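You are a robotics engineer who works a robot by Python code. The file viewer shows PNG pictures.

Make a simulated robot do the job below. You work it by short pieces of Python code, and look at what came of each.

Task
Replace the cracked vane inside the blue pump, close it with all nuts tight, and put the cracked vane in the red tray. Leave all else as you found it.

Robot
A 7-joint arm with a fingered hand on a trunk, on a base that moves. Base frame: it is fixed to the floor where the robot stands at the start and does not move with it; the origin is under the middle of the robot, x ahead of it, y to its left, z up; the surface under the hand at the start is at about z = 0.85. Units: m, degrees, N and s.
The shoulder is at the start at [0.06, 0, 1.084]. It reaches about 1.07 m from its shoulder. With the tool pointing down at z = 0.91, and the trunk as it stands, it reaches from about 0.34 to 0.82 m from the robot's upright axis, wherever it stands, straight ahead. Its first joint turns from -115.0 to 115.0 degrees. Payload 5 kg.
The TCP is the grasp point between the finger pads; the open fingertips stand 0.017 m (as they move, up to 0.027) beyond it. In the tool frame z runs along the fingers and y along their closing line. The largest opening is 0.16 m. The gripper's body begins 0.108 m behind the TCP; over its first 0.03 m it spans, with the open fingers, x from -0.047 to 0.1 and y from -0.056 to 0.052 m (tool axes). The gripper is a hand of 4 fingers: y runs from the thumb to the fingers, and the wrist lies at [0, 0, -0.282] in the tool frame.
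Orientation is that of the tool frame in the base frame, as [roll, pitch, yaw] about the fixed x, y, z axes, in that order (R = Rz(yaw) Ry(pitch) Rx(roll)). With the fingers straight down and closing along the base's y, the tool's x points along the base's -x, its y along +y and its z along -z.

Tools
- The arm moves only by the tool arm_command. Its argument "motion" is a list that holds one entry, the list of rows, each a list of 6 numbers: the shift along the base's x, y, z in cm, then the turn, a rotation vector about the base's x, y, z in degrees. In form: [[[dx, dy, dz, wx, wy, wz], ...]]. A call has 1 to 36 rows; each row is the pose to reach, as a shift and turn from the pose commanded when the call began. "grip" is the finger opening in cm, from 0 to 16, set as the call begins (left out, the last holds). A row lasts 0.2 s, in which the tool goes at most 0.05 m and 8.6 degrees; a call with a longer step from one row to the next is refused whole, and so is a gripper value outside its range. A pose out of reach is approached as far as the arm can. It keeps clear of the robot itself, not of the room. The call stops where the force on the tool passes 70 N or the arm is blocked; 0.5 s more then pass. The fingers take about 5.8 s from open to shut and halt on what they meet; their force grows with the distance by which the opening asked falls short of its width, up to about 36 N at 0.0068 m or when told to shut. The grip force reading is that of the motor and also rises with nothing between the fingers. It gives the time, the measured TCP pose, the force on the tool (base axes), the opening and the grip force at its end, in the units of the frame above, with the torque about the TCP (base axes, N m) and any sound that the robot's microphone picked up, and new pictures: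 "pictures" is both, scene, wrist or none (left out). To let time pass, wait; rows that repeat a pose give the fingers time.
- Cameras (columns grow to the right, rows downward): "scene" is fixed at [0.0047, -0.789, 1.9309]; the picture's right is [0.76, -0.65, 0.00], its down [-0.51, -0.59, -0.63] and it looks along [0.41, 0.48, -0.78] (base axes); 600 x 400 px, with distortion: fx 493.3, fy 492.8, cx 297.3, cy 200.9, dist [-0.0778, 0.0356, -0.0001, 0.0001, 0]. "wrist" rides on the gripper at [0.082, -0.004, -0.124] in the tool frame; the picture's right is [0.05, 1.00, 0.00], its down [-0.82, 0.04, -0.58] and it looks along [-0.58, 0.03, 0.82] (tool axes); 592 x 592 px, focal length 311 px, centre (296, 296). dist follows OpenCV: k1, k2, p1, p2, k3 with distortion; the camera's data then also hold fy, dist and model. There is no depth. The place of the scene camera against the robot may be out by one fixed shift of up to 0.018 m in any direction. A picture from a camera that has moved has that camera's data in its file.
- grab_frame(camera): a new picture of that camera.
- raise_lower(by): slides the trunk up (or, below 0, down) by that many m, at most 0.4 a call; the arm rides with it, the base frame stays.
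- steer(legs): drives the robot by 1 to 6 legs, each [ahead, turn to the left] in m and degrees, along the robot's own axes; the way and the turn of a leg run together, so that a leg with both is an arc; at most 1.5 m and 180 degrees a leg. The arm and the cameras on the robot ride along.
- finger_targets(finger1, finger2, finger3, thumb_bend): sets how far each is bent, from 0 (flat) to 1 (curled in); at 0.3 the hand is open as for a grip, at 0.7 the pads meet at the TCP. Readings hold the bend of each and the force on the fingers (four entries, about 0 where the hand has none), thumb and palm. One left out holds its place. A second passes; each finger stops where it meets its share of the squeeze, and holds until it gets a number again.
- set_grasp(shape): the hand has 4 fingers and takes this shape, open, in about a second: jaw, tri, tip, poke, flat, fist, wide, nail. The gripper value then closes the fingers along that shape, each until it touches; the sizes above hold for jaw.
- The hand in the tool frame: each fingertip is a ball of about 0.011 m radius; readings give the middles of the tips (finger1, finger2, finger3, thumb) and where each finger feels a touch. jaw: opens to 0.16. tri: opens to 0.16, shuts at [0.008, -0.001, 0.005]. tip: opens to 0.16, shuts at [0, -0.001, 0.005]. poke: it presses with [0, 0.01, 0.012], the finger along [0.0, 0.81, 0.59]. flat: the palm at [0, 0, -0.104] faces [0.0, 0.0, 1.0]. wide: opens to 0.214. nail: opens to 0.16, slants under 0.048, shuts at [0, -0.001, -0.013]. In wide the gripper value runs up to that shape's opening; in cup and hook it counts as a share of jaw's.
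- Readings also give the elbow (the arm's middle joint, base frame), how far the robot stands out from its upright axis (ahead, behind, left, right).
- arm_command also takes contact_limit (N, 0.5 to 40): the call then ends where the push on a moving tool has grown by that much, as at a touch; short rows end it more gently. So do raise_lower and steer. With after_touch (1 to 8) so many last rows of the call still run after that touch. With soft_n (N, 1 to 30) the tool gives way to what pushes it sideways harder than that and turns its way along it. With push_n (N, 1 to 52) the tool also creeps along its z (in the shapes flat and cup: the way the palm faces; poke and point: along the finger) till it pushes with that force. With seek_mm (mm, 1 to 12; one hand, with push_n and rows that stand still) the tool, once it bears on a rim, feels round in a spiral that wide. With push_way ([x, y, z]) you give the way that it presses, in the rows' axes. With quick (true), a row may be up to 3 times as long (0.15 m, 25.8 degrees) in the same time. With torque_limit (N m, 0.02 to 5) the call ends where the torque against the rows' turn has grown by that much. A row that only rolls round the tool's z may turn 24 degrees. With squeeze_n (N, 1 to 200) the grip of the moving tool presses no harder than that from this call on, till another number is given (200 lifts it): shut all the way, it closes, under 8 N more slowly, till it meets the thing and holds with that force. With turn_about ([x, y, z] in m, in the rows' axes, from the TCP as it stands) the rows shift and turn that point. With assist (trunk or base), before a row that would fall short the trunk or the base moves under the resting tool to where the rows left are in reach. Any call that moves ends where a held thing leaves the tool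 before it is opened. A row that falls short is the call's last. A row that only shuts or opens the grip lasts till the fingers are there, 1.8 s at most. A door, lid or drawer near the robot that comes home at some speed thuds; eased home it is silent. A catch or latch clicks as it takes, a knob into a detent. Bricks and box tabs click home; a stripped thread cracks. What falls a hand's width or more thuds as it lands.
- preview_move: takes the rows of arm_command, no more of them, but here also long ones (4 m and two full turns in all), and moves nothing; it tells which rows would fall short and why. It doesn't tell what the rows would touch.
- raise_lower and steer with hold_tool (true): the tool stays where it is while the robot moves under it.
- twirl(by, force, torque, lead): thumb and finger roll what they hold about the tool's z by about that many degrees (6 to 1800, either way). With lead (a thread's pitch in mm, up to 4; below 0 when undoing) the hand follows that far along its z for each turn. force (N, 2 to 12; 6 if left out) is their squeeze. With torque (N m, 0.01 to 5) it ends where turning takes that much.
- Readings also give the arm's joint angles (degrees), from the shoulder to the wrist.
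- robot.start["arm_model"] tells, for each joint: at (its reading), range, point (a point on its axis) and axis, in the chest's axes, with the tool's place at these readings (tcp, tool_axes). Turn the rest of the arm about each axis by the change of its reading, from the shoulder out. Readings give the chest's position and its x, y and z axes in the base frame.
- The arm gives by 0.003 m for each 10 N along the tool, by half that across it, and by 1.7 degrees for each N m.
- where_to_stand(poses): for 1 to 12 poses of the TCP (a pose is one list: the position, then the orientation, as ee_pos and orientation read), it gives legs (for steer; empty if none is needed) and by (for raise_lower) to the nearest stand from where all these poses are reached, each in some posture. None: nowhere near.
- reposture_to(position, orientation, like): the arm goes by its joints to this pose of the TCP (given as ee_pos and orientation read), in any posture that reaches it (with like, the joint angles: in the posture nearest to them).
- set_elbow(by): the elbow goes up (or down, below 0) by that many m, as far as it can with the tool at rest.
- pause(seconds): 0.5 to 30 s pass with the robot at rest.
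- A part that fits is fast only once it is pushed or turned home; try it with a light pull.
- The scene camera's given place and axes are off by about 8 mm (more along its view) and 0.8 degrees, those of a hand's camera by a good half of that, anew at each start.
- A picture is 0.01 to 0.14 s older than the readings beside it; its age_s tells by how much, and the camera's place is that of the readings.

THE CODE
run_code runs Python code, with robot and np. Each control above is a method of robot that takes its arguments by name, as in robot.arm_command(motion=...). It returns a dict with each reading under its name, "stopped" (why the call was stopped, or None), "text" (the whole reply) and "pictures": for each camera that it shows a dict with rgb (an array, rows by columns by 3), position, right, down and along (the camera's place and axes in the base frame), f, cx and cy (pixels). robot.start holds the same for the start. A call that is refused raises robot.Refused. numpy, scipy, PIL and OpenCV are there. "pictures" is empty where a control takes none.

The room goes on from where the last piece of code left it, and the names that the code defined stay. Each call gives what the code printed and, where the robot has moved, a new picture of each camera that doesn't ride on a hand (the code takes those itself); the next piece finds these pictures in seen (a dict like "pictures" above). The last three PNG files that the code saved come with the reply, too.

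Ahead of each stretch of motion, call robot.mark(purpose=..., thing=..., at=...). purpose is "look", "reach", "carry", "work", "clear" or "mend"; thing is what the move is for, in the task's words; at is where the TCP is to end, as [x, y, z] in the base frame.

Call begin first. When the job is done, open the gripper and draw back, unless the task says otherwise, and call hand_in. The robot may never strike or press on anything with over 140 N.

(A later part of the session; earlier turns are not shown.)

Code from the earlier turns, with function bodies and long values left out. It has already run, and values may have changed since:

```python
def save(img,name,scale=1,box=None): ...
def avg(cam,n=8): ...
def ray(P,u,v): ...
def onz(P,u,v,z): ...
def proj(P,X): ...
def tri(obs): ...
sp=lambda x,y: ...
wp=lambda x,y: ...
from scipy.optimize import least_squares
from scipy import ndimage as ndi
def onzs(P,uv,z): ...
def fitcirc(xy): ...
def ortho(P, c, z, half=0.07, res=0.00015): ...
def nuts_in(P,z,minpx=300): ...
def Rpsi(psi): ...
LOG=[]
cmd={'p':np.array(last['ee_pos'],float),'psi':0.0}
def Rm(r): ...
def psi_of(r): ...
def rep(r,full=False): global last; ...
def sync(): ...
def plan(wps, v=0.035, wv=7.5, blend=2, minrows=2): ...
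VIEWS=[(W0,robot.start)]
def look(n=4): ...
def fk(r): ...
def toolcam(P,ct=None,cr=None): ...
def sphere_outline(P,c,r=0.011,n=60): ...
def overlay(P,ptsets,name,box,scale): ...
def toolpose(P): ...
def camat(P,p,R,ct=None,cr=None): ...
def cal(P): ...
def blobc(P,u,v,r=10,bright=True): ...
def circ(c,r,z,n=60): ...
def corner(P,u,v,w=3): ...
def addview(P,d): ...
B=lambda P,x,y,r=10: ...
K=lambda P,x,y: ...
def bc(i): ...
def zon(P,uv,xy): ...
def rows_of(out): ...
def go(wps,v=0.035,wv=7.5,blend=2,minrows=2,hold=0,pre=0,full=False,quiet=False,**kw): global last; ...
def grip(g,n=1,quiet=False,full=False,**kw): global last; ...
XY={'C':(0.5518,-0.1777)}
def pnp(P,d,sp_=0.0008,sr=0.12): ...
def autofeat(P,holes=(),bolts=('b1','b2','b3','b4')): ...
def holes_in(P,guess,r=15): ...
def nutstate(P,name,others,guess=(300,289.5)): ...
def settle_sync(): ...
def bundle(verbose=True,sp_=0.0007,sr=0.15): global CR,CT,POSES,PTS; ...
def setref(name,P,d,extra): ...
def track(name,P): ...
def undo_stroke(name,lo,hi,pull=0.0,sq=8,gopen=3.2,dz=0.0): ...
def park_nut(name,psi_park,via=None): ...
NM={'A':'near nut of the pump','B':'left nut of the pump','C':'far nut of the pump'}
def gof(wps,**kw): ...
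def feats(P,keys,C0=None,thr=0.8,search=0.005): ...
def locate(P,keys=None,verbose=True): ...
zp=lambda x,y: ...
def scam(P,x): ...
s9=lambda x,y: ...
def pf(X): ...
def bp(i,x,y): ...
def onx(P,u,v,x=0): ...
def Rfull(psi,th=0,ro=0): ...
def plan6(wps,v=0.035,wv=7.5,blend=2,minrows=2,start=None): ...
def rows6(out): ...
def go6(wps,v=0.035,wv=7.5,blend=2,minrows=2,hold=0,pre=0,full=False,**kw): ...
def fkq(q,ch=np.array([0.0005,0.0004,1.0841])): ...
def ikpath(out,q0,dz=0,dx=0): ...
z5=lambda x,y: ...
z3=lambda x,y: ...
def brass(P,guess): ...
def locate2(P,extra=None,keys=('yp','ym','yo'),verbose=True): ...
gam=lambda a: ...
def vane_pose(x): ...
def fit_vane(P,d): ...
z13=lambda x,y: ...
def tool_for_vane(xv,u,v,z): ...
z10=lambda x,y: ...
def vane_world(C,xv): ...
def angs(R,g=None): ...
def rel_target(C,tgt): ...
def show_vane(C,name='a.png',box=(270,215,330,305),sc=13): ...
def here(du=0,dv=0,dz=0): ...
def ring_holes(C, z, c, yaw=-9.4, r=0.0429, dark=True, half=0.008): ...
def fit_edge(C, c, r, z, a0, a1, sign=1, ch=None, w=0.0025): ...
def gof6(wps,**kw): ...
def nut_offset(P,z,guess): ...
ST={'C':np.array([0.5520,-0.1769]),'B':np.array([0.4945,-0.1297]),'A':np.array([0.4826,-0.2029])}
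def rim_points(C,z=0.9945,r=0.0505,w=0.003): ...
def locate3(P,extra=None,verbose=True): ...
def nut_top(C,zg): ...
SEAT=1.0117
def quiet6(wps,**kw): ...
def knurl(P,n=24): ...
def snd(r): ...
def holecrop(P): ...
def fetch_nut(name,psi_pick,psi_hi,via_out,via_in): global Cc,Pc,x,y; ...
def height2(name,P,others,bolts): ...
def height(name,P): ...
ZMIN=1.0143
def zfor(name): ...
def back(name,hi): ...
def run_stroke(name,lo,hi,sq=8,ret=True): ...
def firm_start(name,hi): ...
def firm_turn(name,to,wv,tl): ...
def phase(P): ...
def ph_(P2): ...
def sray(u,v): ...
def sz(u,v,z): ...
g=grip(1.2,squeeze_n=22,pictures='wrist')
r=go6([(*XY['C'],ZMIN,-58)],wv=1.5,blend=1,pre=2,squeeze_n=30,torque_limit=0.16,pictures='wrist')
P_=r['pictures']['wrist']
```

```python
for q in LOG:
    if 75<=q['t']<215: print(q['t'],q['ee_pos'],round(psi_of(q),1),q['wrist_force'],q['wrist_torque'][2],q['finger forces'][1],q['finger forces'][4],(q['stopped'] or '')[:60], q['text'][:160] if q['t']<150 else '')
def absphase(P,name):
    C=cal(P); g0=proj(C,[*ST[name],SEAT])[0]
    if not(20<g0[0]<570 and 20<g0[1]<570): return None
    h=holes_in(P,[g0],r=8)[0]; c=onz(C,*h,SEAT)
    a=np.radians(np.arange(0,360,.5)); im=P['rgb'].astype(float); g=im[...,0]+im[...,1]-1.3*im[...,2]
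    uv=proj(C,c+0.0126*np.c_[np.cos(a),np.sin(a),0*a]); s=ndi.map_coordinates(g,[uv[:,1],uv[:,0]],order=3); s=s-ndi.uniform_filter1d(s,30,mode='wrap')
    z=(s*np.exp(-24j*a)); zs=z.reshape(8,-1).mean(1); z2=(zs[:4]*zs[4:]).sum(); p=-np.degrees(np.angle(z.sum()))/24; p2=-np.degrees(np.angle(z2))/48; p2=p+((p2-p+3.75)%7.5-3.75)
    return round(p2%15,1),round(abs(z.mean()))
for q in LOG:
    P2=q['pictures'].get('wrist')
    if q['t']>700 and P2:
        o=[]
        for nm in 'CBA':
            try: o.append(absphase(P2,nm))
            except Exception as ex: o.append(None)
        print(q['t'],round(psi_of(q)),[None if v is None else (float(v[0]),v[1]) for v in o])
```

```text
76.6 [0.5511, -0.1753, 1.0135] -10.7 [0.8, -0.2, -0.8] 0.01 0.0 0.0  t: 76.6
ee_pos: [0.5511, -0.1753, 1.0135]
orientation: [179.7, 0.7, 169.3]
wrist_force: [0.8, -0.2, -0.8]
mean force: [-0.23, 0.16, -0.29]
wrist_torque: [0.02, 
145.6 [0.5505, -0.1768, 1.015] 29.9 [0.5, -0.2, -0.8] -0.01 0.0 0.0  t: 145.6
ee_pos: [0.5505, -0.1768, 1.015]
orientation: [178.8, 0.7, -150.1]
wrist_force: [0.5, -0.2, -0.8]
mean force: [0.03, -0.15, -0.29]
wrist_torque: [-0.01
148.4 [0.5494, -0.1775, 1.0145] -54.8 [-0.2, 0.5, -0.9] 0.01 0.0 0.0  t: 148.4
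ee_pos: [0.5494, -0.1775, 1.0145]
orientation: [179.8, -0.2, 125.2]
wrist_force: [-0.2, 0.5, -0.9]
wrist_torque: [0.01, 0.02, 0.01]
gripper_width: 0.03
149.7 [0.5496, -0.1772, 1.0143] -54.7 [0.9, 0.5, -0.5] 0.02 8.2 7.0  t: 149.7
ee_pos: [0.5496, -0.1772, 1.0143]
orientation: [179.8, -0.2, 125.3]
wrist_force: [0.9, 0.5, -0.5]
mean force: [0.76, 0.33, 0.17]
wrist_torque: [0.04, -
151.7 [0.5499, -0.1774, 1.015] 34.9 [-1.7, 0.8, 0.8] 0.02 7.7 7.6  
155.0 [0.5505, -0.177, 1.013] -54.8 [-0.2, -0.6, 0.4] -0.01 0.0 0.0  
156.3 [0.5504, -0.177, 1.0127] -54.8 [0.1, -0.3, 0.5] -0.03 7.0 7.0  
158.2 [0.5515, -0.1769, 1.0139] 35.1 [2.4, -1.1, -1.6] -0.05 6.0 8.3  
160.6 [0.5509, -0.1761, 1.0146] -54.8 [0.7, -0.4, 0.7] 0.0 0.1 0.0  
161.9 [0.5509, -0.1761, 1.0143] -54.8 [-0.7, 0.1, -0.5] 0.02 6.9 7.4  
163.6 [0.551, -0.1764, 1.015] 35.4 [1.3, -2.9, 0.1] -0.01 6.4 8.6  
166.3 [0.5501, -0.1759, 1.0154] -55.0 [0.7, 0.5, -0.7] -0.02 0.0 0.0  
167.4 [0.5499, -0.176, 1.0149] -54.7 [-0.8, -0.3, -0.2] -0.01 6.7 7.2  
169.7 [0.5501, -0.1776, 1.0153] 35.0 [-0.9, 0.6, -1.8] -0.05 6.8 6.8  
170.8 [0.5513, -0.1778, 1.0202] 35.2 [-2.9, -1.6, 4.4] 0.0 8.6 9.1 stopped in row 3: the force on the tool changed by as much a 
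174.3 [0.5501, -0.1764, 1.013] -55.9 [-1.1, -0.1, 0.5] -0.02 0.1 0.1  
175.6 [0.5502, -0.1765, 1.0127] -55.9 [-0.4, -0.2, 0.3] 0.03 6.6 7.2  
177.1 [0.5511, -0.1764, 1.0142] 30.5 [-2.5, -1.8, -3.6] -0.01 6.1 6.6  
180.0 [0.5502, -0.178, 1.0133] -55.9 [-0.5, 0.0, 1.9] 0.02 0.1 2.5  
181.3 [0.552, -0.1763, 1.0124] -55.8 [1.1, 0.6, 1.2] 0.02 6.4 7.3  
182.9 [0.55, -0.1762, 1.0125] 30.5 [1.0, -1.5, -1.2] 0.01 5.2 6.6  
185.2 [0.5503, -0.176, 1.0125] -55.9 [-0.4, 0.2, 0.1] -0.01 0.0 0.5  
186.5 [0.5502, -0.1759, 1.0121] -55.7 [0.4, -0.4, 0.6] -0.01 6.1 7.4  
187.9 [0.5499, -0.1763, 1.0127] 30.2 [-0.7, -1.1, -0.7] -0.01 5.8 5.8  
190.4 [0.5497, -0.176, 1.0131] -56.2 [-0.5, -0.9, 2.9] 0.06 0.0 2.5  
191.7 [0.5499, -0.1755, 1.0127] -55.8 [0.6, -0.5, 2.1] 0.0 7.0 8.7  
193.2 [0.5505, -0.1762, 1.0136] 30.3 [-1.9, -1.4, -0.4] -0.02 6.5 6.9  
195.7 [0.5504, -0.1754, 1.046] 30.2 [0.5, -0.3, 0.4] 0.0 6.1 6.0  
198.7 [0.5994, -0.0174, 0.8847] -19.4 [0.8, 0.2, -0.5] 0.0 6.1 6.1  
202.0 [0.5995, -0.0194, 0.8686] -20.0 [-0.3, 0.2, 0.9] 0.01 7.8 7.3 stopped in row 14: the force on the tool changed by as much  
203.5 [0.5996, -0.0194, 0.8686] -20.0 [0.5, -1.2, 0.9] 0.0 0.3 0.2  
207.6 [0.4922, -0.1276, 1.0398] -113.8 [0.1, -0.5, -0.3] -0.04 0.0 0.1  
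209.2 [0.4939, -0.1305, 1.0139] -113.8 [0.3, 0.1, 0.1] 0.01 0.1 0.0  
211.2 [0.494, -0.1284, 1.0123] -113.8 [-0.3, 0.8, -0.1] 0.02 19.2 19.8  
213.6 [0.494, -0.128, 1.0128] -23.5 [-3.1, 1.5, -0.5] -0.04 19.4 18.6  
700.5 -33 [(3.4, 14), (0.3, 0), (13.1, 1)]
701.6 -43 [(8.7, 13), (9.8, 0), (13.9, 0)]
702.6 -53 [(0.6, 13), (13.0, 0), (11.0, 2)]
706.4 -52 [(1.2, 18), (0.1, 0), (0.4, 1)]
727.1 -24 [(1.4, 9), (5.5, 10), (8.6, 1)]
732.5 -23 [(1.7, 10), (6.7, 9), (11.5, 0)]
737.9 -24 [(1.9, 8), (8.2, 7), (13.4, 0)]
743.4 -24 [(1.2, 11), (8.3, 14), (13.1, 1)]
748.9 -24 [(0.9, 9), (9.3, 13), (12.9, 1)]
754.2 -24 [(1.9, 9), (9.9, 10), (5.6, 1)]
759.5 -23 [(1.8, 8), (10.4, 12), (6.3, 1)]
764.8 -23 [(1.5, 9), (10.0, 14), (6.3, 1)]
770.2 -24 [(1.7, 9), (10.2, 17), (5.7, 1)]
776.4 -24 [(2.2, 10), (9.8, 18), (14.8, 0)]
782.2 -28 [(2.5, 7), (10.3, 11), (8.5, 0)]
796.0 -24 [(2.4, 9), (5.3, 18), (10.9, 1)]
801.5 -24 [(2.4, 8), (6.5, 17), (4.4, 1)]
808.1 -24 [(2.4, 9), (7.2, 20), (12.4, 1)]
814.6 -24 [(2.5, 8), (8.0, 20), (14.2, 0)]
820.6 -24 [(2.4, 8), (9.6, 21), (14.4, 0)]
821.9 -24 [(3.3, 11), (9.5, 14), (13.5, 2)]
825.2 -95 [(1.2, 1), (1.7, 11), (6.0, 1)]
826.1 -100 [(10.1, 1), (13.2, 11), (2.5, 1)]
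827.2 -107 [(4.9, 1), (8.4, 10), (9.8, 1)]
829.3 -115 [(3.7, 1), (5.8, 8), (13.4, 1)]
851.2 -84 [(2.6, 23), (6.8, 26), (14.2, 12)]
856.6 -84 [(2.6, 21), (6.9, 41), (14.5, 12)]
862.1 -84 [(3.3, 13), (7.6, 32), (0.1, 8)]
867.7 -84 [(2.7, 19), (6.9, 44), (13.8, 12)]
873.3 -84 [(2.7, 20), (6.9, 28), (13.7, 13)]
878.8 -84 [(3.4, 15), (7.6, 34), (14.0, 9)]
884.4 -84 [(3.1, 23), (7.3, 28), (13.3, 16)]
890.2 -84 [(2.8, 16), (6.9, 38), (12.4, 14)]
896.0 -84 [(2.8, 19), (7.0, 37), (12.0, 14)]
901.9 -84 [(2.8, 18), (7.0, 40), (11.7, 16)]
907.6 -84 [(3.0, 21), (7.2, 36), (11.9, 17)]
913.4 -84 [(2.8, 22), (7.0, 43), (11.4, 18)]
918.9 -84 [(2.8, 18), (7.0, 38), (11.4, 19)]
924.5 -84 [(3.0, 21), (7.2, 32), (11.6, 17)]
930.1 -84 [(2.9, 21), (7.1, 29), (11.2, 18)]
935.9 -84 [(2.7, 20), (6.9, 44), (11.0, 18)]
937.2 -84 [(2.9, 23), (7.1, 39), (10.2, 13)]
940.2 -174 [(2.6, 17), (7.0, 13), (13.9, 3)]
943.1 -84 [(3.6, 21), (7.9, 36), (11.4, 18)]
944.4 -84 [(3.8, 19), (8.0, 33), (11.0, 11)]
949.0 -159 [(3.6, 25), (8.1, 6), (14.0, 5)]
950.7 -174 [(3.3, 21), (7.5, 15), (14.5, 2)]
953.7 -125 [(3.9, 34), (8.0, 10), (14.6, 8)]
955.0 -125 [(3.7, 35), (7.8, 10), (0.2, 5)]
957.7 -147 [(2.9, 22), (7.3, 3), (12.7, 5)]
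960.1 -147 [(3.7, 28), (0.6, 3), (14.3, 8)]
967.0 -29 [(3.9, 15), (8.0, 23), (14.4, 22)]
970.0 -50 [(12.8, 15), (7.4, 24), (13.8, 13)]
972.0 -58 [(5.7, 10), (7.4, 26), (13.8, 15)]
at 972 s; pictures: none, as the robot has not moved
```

```python
for i,(P2,q) in enumerate(VIEWS):
    if q['t']<325 or q['t']>700: print('V',i,q['t'],q['ee_pos'],round(psi_of(q),1),P2['rgb'].dtype)
print([ (q['t'],round(psi_of(q))) for q in LOG if q['t']<330 and q['pictures'].get('wrist')])
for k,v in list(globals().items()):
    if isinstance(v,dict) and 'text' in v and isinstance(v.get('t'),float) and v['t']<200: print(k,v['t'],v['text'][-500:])
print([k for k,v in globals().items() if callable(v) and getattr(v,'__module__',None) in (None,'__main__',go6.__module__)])
```

```text
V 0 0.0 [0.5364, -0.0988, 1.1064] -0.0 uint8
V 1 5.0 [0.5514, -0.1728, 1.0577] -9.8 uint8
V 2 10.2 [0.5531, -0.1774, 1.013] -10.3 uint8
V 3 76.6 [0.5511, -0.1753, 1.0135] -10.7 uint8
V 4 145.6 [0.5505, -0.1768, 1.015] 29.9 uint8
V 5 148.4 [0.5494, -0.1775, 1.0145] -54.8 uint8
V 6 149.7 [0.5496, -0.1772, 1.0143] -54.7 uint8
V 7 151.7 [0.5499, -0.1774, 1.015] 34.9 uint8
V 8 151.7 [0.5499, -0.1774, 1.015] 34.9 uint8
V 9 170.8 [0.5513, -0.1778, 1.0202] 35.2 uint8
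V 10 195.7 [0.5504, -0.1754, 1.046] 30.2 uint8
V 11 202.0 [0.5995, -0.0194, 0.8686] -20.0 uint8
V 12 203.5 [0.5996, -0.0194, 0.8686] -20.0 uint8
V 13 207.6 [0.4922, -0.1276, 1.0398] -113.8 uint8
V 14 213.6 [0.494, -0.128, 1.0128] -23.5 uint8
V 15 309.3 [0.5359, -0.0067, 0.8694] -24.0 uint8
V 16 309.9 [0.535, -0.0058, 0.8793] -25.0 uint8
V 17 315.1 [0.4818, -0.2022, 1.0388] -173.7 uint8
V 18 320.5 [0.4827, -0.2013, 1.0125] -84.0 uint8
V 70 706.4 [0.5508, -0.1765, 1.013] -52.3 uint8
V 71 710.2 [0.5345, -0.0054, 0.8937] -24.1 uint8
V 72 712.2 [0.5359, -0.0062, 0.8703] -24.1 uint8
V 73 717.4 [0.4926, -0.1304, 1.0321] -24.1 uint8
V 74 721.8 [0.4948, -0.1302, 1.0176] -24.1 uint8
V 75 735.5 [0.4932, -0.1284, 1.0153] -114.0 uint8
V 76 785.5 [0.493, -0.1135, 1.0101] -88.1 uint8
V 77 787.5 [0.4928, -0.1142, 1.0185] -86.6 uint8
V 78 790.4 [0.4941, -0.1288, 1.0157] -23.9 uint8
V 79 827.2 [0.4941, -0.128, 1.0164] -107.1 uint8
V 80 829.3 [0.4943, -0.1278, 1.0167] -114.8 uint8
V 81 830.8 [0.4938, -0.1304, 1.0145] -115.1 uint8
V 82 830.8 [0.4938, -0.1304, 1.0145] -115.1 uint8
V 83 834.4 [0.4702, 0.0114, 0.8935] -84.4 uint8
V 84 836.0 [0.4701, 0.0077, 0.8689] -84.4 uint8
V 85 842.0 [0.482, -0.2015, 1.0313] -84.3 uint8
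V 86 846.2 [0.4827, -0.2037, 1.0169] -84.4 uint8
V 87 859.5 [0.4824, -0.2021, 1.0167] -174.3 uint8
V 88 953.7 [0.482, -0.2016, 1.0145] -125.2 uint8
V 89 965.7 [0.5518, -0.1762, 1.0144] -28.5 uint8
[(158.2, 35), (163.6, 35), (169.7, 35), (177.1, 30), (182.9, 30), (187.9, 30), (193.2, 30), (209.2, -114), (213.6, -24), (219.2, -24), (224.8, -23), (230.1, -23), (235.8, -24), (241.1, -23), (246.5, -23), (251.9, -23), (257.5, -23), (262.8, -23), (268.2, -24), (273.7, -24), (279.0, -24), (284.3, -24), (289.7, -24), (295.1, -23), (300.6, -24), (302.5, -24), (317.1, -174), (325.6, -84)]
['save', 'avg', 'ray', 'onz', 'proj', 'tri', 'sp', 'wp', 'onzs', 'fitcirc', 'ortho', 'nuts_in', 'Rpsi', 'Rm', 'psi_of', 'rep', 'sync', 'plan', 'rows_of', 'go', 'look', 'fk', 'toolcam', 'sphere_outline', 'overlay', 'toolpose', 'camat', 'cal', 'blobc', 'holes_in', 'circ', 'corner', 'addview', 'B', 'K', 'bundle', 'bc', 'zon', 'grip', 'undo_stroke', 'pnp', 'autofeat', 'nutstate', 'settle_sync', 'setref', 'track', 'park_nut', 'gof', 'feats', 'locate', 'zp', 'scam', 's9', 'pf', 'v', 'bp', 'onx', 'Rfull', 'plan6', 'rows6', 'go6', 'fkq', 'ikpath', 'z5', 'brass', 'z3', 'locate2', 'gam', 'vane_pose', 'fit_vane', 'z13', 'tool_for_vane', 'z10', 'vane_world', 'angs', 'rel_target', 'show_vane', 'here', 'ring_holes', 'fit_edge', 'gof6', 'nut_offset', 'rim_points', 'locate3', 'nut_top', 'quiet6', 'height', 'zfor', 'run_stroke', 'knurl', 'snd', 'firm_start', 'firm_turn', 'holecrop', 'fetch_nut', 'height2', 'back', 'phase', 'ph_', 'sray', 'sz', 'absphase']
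at 972 s; pictures: none, as the robot has not moved
```

```python
def depthfit(P,name,ztop=SEAT,rh=0.0031,rs=0.003,free=False,ret=False,C=None):
    C=C or cal(P); g0=proj(C,[*ST[name],ztop])[0]
    if not(20<g0[0]<570 and 20<g0[1]<570): return None
    h=holes_in(P,[g0],r=8)[0]; c0=onz(C,*h,ztop); o=np.array(C['position']); dist=np.linalg.norm(c0-o); R=int(np.ceil(0.0031/((c0-o)@np.array(C['along']))*C['f']+4))
    u0,v0=np.round(h).astype(int); N=5; m=3
    us=np.arange((-R-m)*N-N//2,(R+m)*N+N//2+1)/N; U,V=np.meshgrid(us+u0,us+v0)
    X=onzs(C,np.c_[U.ravel(),V.ravel()],ztop); D=(X-o); D=D[:,:2]/-D[:,2:]; X=X[:,:2]-c0[:2]
    im=P['rgb'][v0-R:v0+R+1,u0-R:u0+R+1].astype(float); Y=(im@[.299,.587,.114]).ravel(); gu,gv=np.meshgrid(np.linspace(-1,1,2*R+1),np.linspace(-1,1,2*R+1)); gu=gu.ravel(); gv=gv.ravel()
    def model(p):
        rh_,rs_=(p[4]*1e-3,p[5]*1e-3) if free else (rh,rs)
        x=X-p[:2]*1e-3; hole=np.clip((rh_-np.hypot(*x.T))/1e-4+.5,0,1); st=hole*np.clip((rs_-np.hypot(*(x+D*p[2]*1e-3).T))/1e-4+.5,0,1)
        f=lambda a,s: ndi.gaussian_filter(a.reshape(U.shape),s*N)[N//2::N,N//2::N][m:-m,m:-m].ravel()
        H_,S_=f(hole,p[3]),f(st,p[3]); H2,S2=f(hole,1.3),f(st,1.3)
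        A=np.c_[1-H_,(1-H_)*gu,(1-H_)*gv,H_-S_,S_]; k=np.linalg.lstsq(A,Y,rcond=None)[0]
        sh=(k[3]-k[0])*(H_-H2)+(k[4]-k[3])*(S_-S2); A=np.c_[A,sh]; k=np.linalg.lstsq(A,Y,rcond=None)[0]; return A@k,k
    p0=[0,0,(ztop-1.006)*1e3,0.6]+([3.1,3.0] if free else [])
    s=least_squares(lambda p:model(p)[0]-Y,p0,diff_step=None,x_scale=1.0,method='lm',jac=lambda p:np.stack([(model(p+0.01*e)[0]-model(p-0.01*e)[0])/0.02 for e in np.eye(len(p))],1))
    ang=np.degrees(np.arctan(np.hypot(*(c0-o)[:2])/(o-c0)[2]))
    if ret: return s.x,model(s.x)[0].reshape(im.shape[:2]),Y.reshape(im.shape[:2])
    return s.x[2:].round(3).tolist(),round(float(np.sqrt(np.mean(s.fun**2))),1),round(float(ang),1),model(s.x)[1][[0,3,4]].round().tolist()
Pn=look(8)
LP={q['t']:q['pictures']['wrist'] for q in LOG if q['pictures'].get('wrist')}
for nm,lab,P2 in [('B','orig 209',LP[209.2]),('B','orig V13',VIEWS[13][0]),('B','now V81',VIEWS[81][0]),('B','now V82',VIEWS[82][0]),('B','now V85',VIEWS[85][0]),
  ('A','orig 317',LP[317.1]),('A','orig V17',VIEWS[17][0]),('A','940 (-72deg)',LP[940.2]),('A','950',LP[950.7]),('A','V88',VIEWS[88][0]),('A','orig V2',VIEWS[2][0]),('A','orig V3',VIEWS[3][0]),('A','now V89',VIEWS[89][0]),('A','orig V5',VIEWS[5][0]),('A','orig V6',VIEWS[6][0]),('A','now',Pn),
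  ('B','orig V2',VIEWS[2][0]),('B','now V89',VIEWS[89][0]),('B','orig V5',VIEWS[5][0]),('B','now',Pn),
  ('C','orig V1',VIEWS[1][0]),('C','orig V2',VIEWS[2][0]),('C','V70',VIEWS[70][0]),('C','V89',VIEWS[89][0]),('C','now',Pn)]:
    try: print(nm,lab,depthfit(P2,nm,free=True),depthfit(P2,nm)[:2])
    except Exception as ex: print(nm,lab,'ERR',ex)
```

```text
B orig 209 ([5.087, 0.664, 3.158, 2.172], 2.7, 32.7, [132.0, 32.0, 68.0]) ([6.548, 0.68], 3.6)
B orig V13 ([5.813, 0.608, 3.181, 2.2], 3.8, 28.5, [136.0, 37.0, 53.0]) ([7.205, 0.627], 4.8)
B now V81 ([5.321, 0.634, 3.201, 2.378], 3.6, 32.4, [137.0, 35.0, 70.0]) ([6.346, 0.708], 5.1)
B now V82 ([5.41, 0.633, 3.202, 2.418], 3.5, 32.4, [135.0, 34.0, 69.0]) ([6.345, 0.71], 5.1)
B now V85 ([5.079, 0.646, 3.198, 2.16], 6.2, 10.5, [185.0, 34.0, 166.0]) ([10.601, 1.072], 24.4)
A orig 317 ([4.661, 0.649, 3.194, 1.891], 4.2, 33.6, [111.0, 41.0, 83.0]) ([6.639, 0.728], 5.2)
A orig V17 ([5.467, 0.623, 3.233, 2.38], 2.8, 28.6, [128.0, 48.0, 76.0]) ([6.75, 0.669], 4.9)
A 940 (-72deg) ([4.679, 0.661, 3.242, 2.032], 3.5, 32.8, [116.0, 45.0, 77.0]) ([6.425, 0.748], 5.6)
A 950 ([4.944, 0.649, 3.227, 2.329], 3.6, 33.9, [113.0, 48.0, 83.0]) ([6.118, 0.717], 5.0)
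A V88 ([5.46, 0.667, 3.186, 2.557], 3.3, 33.0, [136.0, 32.0, 70.0]) ([6.183, 0.71], 4.6)
A orig V2 ([4.904, 0.651, 3.212, 2.06], 7.2, 15.4, [164.0, 33.0, 123.0]) ([9.467, 1.128], 17.1)
A orig V3 ([4.881, 0.644, 3.215, 2.086], 5.2, 16.7, [163.0, 28.0, 119.0]) ([8.96, 0.947], 15.6)
A now V89 ([4.634, 0.694, 3.227, 2.081], 4.9, 25.3, [162.0, 30.0, 107.0]) ([7.163, 0.935], 11.2)
A orig V5 ([4.736, 0.662, 3.183, 2.006], 4.1, 35.2, [149.0, 26.0, 61.0]) ([6.311, 0.707], 6.0)
A orig V6 ([5.312, 0.69, 3.202, 2.395], 4.1, 35.7, [148.0, 24.0, 68.0]) ([6.206, 0.751], 6.4)
A now ([4.256, 0.69, 3.184, 1.887], 4.0, 36.4, [150.0, 29.0, 64.0]) ([5.929, 0.718], 6.2)
B orig V2 ([4.802, 0.615, 3.223, 2.053], 6.3, 20.1, [138.0, 26.0, 99.0]) ([8.097, 0.873], 12.6)
B now V89 ([4.761, -0.919, 3.248, 2.13], 9.3, 9.8, [149.0, 14.0, 118.0]) ([10.89, 1.119], 20.6)
B orig V5 ([4.754, 0.682, 3.249, 2.073], 5.2, 6.3, [130.0, 34.0, 89.0]) ([-0.321, 0.963], 15.4)
B now ([4.058, -0.249, 3.245, 2.099], 7.9, 8.6, [132.0, 19.0, 92.0]) ([-0.014, 0.853], 17.0)
C orig V1 ([4.522, 0.628, 3.065, 2.067], 3.9, 25.5, [242.0, 55.0, 239.0]) ([6.857, 0.714], 8.0)
C orig V2 ([4.569, 0.626, 3.102, 1.967], 5.1, 32.5, [242.0, 44.0, 118.0]) ([6.402, 0.634], 5.5)
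C V70 ([4.582, 0.642, 3.077, 2.188], 4.8, 33.2, [239.0, 45.0, 182.0]) ([6.023, 0.672], 5.8)
C V89 ([4.604, 0.637, 3.122, 2.029], 5.3, 33.0, [241.0, 42.0, 140.0]) ([6.341, 0.651], 6.2)
C now ([4.338, 0.666, 3.116, 2.079], 5.0, 32.4, [238.0, 40.0, 169.0]) ([6.008, 0.707], 6.7)
at 972 s; pictures: none, as the robot has not moved
```

```python
def df(P2,nm): 
    o=depthfit(P2,nm,rh=0.0031 if nm=='C' else 0.0032,rs=0.00207); return o and (o[0][0],o[1],o[2],o[3])
print('A series')
for t in LP:
    if 850<t<961: print(t,df(LP[t],'A'))
for nm,lab,P2 in [('B','orig 209',LP[209.2]),('B','orig V13',VIEWS[13][0]),('B','orig +90 V14',VIEWS[14][0]),('B','820 (+80)',LP[820.6]),('B','821 (+80)',LP[821.9]),('B','now V81',VIEWS[81][0]),('B','now V82',VIEWS[82][0]),
  ('A','orig 317',LP[317.1]),('A','orig V17',VIEWS[17][0]),('A','orig+90 V18',VIEWS[18][0]),('A','orig+180',LP[325.6]),('A','V88',VIEWS[88][0]),('A','orig V2',VIEWS[2][0]),('A','orig V3',VIEWS[3][0]),('A','now V89',VIEWS[89][0]),('A','orig V5',VIEWS[5][0]),('A','orig V6',VIEWS[6][0]),('A','now',Pn),
  ('C','orig V1',VIEWS[1][0]),('C','orig V2',VIEWS[2][0]),('C','V70',VIEWS[70][0]),('C','V89',VIEWS[89][0]),('C','now',Pn)]:
    print(nm,lab,df(P2,nm))
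```

```text
A series
851.2 (7.465, 4.2, 33.6, [194.0, 25.0, 81.0])
856.6 (8.005, 4.0, 33.4, [188.0, 26.0, 123.0])
862.1 (8.033, 4.7, 33.5, [211.0, 27.0, 243.0])
867.7 (7.582, 4.5, 33.5, [198.0, 30.0, 208.0])
873.3 (8.216, 4.1, 33.1, [176.0, 25.0, 133.0])
878.8 (6.683, 4.4, 33.3, [196.0, 26.0, 38.0])
884.4 (6.878, 5.4, 33.0, [186.0, 28.0, 55.0])
890.2 (7.577, 4.4, 33.6, [208.0, 33.0, 83.0])
896.0 (7.106, 4.4, 33.6, [196.0, 34.0, 66.0])
901.9 (6.783, 6.1, 33.5, [210.0, 28.0, 71.0])
907.6 (7.198, 6.2, 33.3, [200.0, 35.0, 92.0])
913.4 (5.682, 6.0, 33.2, [191.0, 33.0, 96.0])
918.9 (5.445, 7.5, 32.9, [213.0, 31.0, 89.0])
924.5 (5.495, 6.3, 33.3, [190.0, 35.0, 67.0])
930.1 (4.864, 6.4, 32.8, [188.0, 36.0, 79.0])
935.9 (4.752, 5.7, 32.6, [185.0, 33.0, 103.0])
937.2 (4.827, 5.9, 32.6, [187.0, 36.0, 107.0])
940.2 (4.725, 3.7, 32.8, [116.0, 44.0, 76.0])
943.1 (4.514, 6.3, 32.9, [186.0, 34.0, 127.0])
944.4 (4.334, 5.2, 33.0, [192.0, 36.0, 113.0])
949.0 (4.69, 4.5, 33.1, [122.0, 43.0, 69.0])
950.7 (4.489, 3.7, 33.9, [112.0, 48.0, 83.0])
953.7 (4.575, 3.4, 33.0, [134.0, 32.0, 69.0])
955.0 (4.507, 4.8, 33.1, [139.0, 36.0, 77.0])
957.7 (4.566, 3.8, 34.0, [140.0, 39.0, 76.0])
960.1 (4.781, 4.9, 34.0, [140.0, 40.0, 72.0])
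B orig 209 (4.917, 3.1, 32.7, [132.0, 33.0, 70.0])
B orig V13 (5.586, 3.9, 28.5, [136.0, 38.0, 54.0])
B orig +90 V14 (4.818, 8.8, 32.9, [237.0, 46.0, 166.0])
B 820 (+80) (4.493, 9.3, 32.8, [248.0, 51.0, 200.0])
B 821 (+80) (4.791, 8.6, 32.8, [245.0, 48.0, 138.0])
B now V81 (4.75, 3.6, 32.4, [137.0, 35.0, 71.0])
B now V82 (4.751, 3.5, 32.4, [135.0, 34.0, 69.0])
A orig 317 (4.994, 4.2, 33.6, [111.0, 41.0, 83.0])
A orig V17 (4.74, 3.0, 28.6, [128.0, 47.0, 76.0])
A orig+90 V18 (5.032, 6.1, 33.5, [202.0, 32.0, 77.0])
A orig+180 (5.861, 7.3, 33.4, [205.0, 32.0, 52.0])
A V88 (4.569, 3.4, 33.0, [136.0, 32.0, 70.0])
A orig V2 (4.909, 7.3, 15.4, [163.0, 32.0, 122.0])
A orig V3 (4.643, 9.2, 16.7, [166.0, 19.0, 121.0])
A now V89 (4.6, 5.2, 25.3, [161.0, 29.0, 107.0])
A orig V5 (4.867, 4.2, 35.2, [149.0, 27.0, 62.0])
A orig V6 (4.786, 4.2, 35.7, [149.0, 24.0, 68.0])
A now (4.545, 4.1, 36.4, [151.0, 30.0, 64.0])
C orig V1 (4.502, 4.2, 25.5, [243.0, 58.0, 240.0])
C orig V2 (4.769, 5.2, 32.5, [242.0, 44.0, 118.0])
C V70 (4.363, 5.0, 33.2, [239.0, 46.0, 184.0])
C V89 (4.683, 5.5, 33.0, [241.0, 41.0, 139.0])
C now (4.322, 5.1, 32.4, [238.0, 39.0, 168.0])
at 972 s; pictures: none, as the robot has not moved
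```

```python
robot.mark(purpose='clear',thing='blue pump',at=[0.50,-0.12,1.16])
g=grip(3.3)
assert max(g['finger forces'])<1.5
r=gof6([(*XY['C'],1.07,-58),(0.50,-0.12,1.16,-58)],v=0.025,blend=3,hold=1)
Pf=look(6); save(Pf['rgb'],'w.png',2)
S2=avg('scene',6); save(np.vstack([robot.start['pictures']['scene']['rgb'],S2['rgb']]),'s.png',2)
print([(q['t'],l) for q in LOG for l in q['text'].split('\n') if any(w in l.lower() for w in ('sound','heard','crack','thud','click'))])
```

```text
t 973.5 pos [0.5518, -0.1754, 1.0144] ori [179.9, -0.2, 121.6] F [0.3, 0.8, 0.4] T [-0.02, -0.03, -0.01] w 0.0329 ff [0.1, 0.1, 0.1, 0.0, 0.0, 0.1] tips [0.0003, 0.0265, 0.0071] [0.0001, -0.0282, 0.0042] stop None {}
t 976.3 pos [0.5007, -0.1209, 1.158] ori [179.9, -0.1, 121.6] F [0.0, -0.4, 0.2] T [0.01, 0.01, 0.01] w 0.0345 ff [0.1, 0.0, 0.1, 0.0, 0.0, 0.0] tips [-0.0005, 0.0275, 0.0066] [0.0001, -0.0282, 0.0042] stop None {}
   joints [11.5, 25.5, -1.7, 48.7, -48.8, 134.0, -94.0]
[]
at 976 s; pictures: scene, w.png, s.png
```

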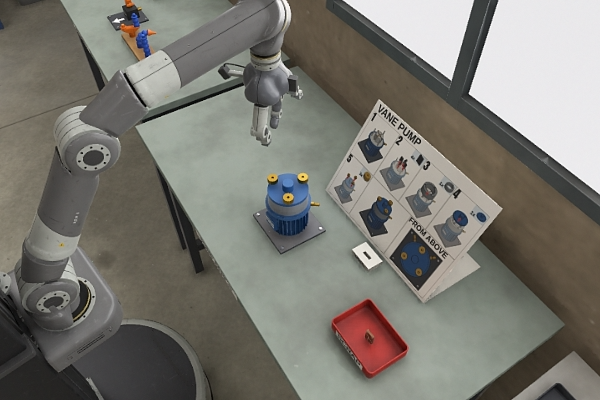

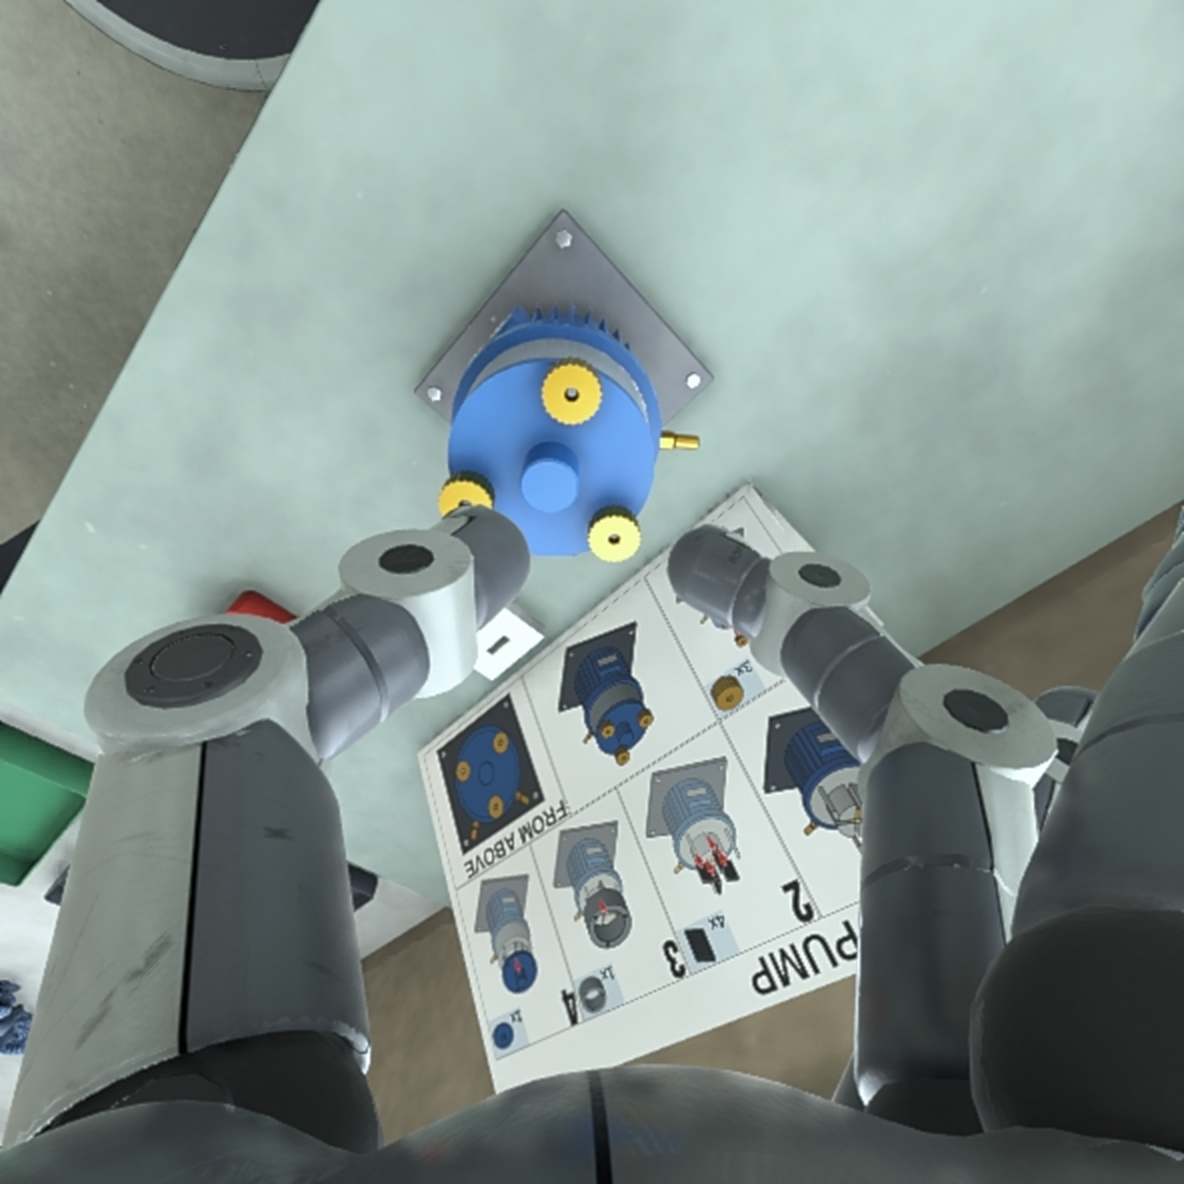

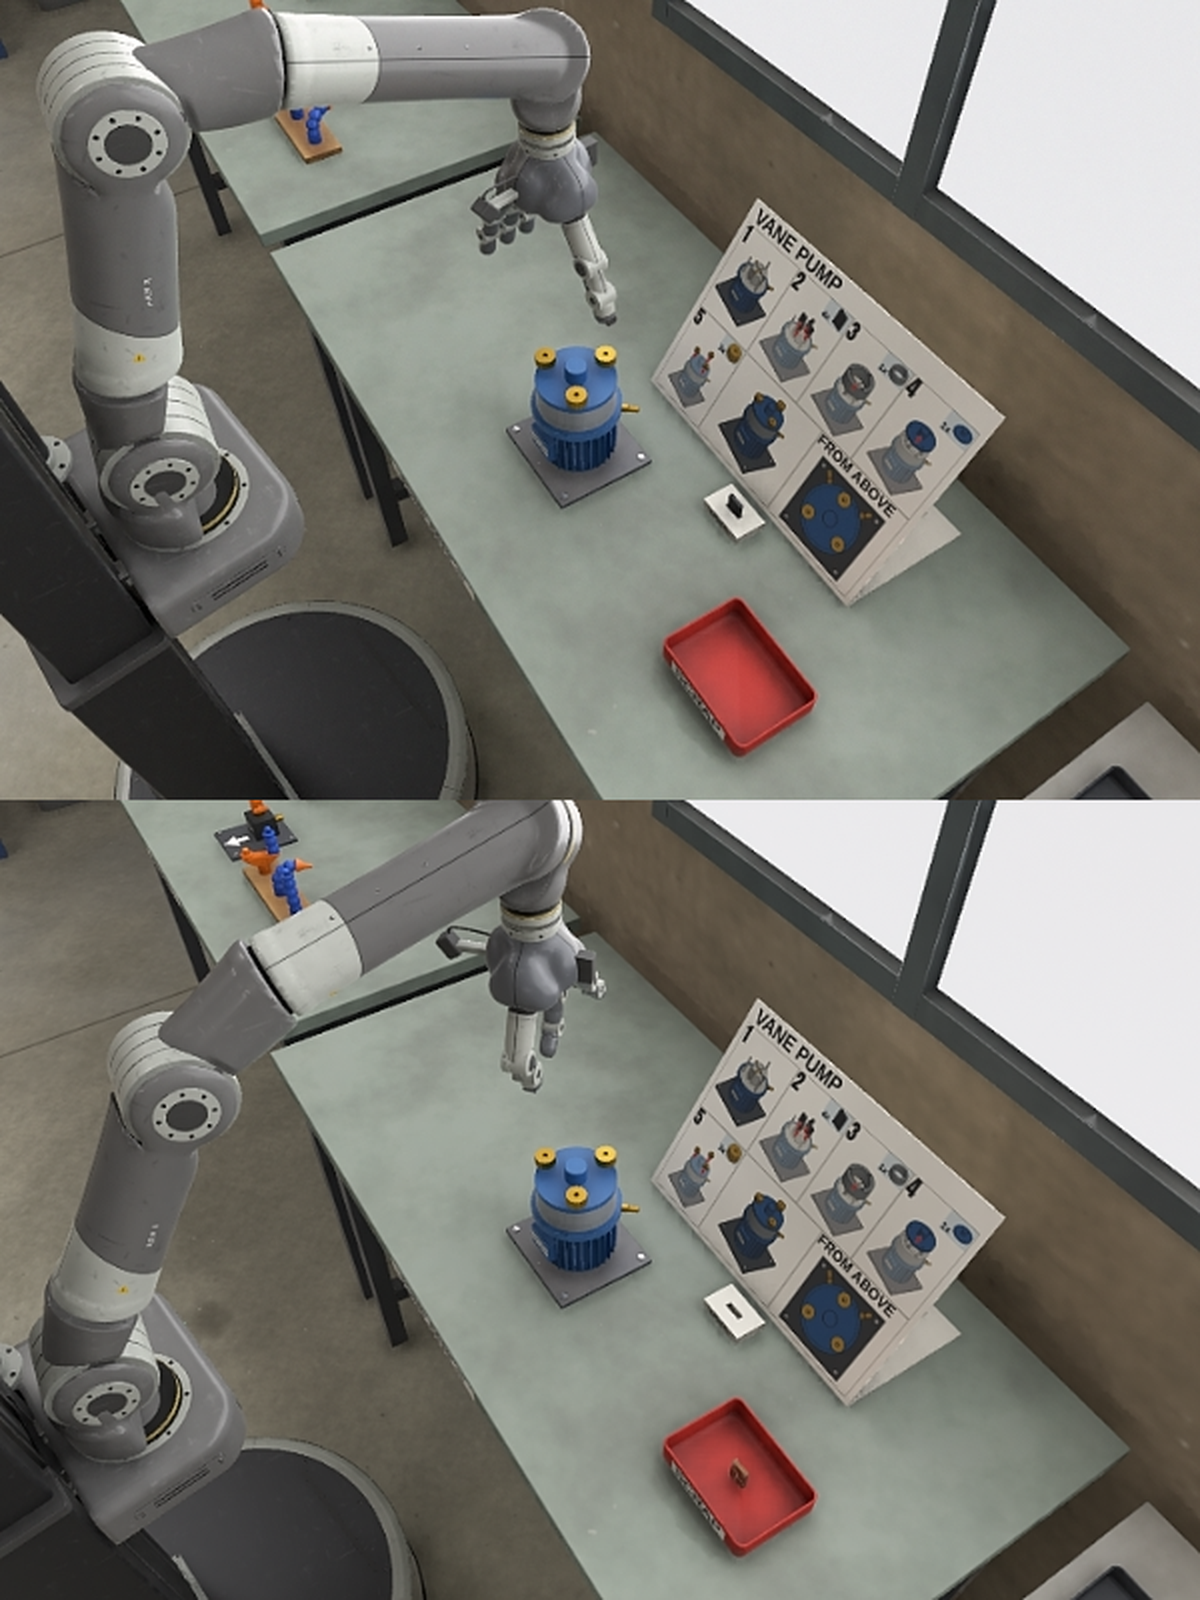

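Request:
hand_in()

```text
Handed in.
```

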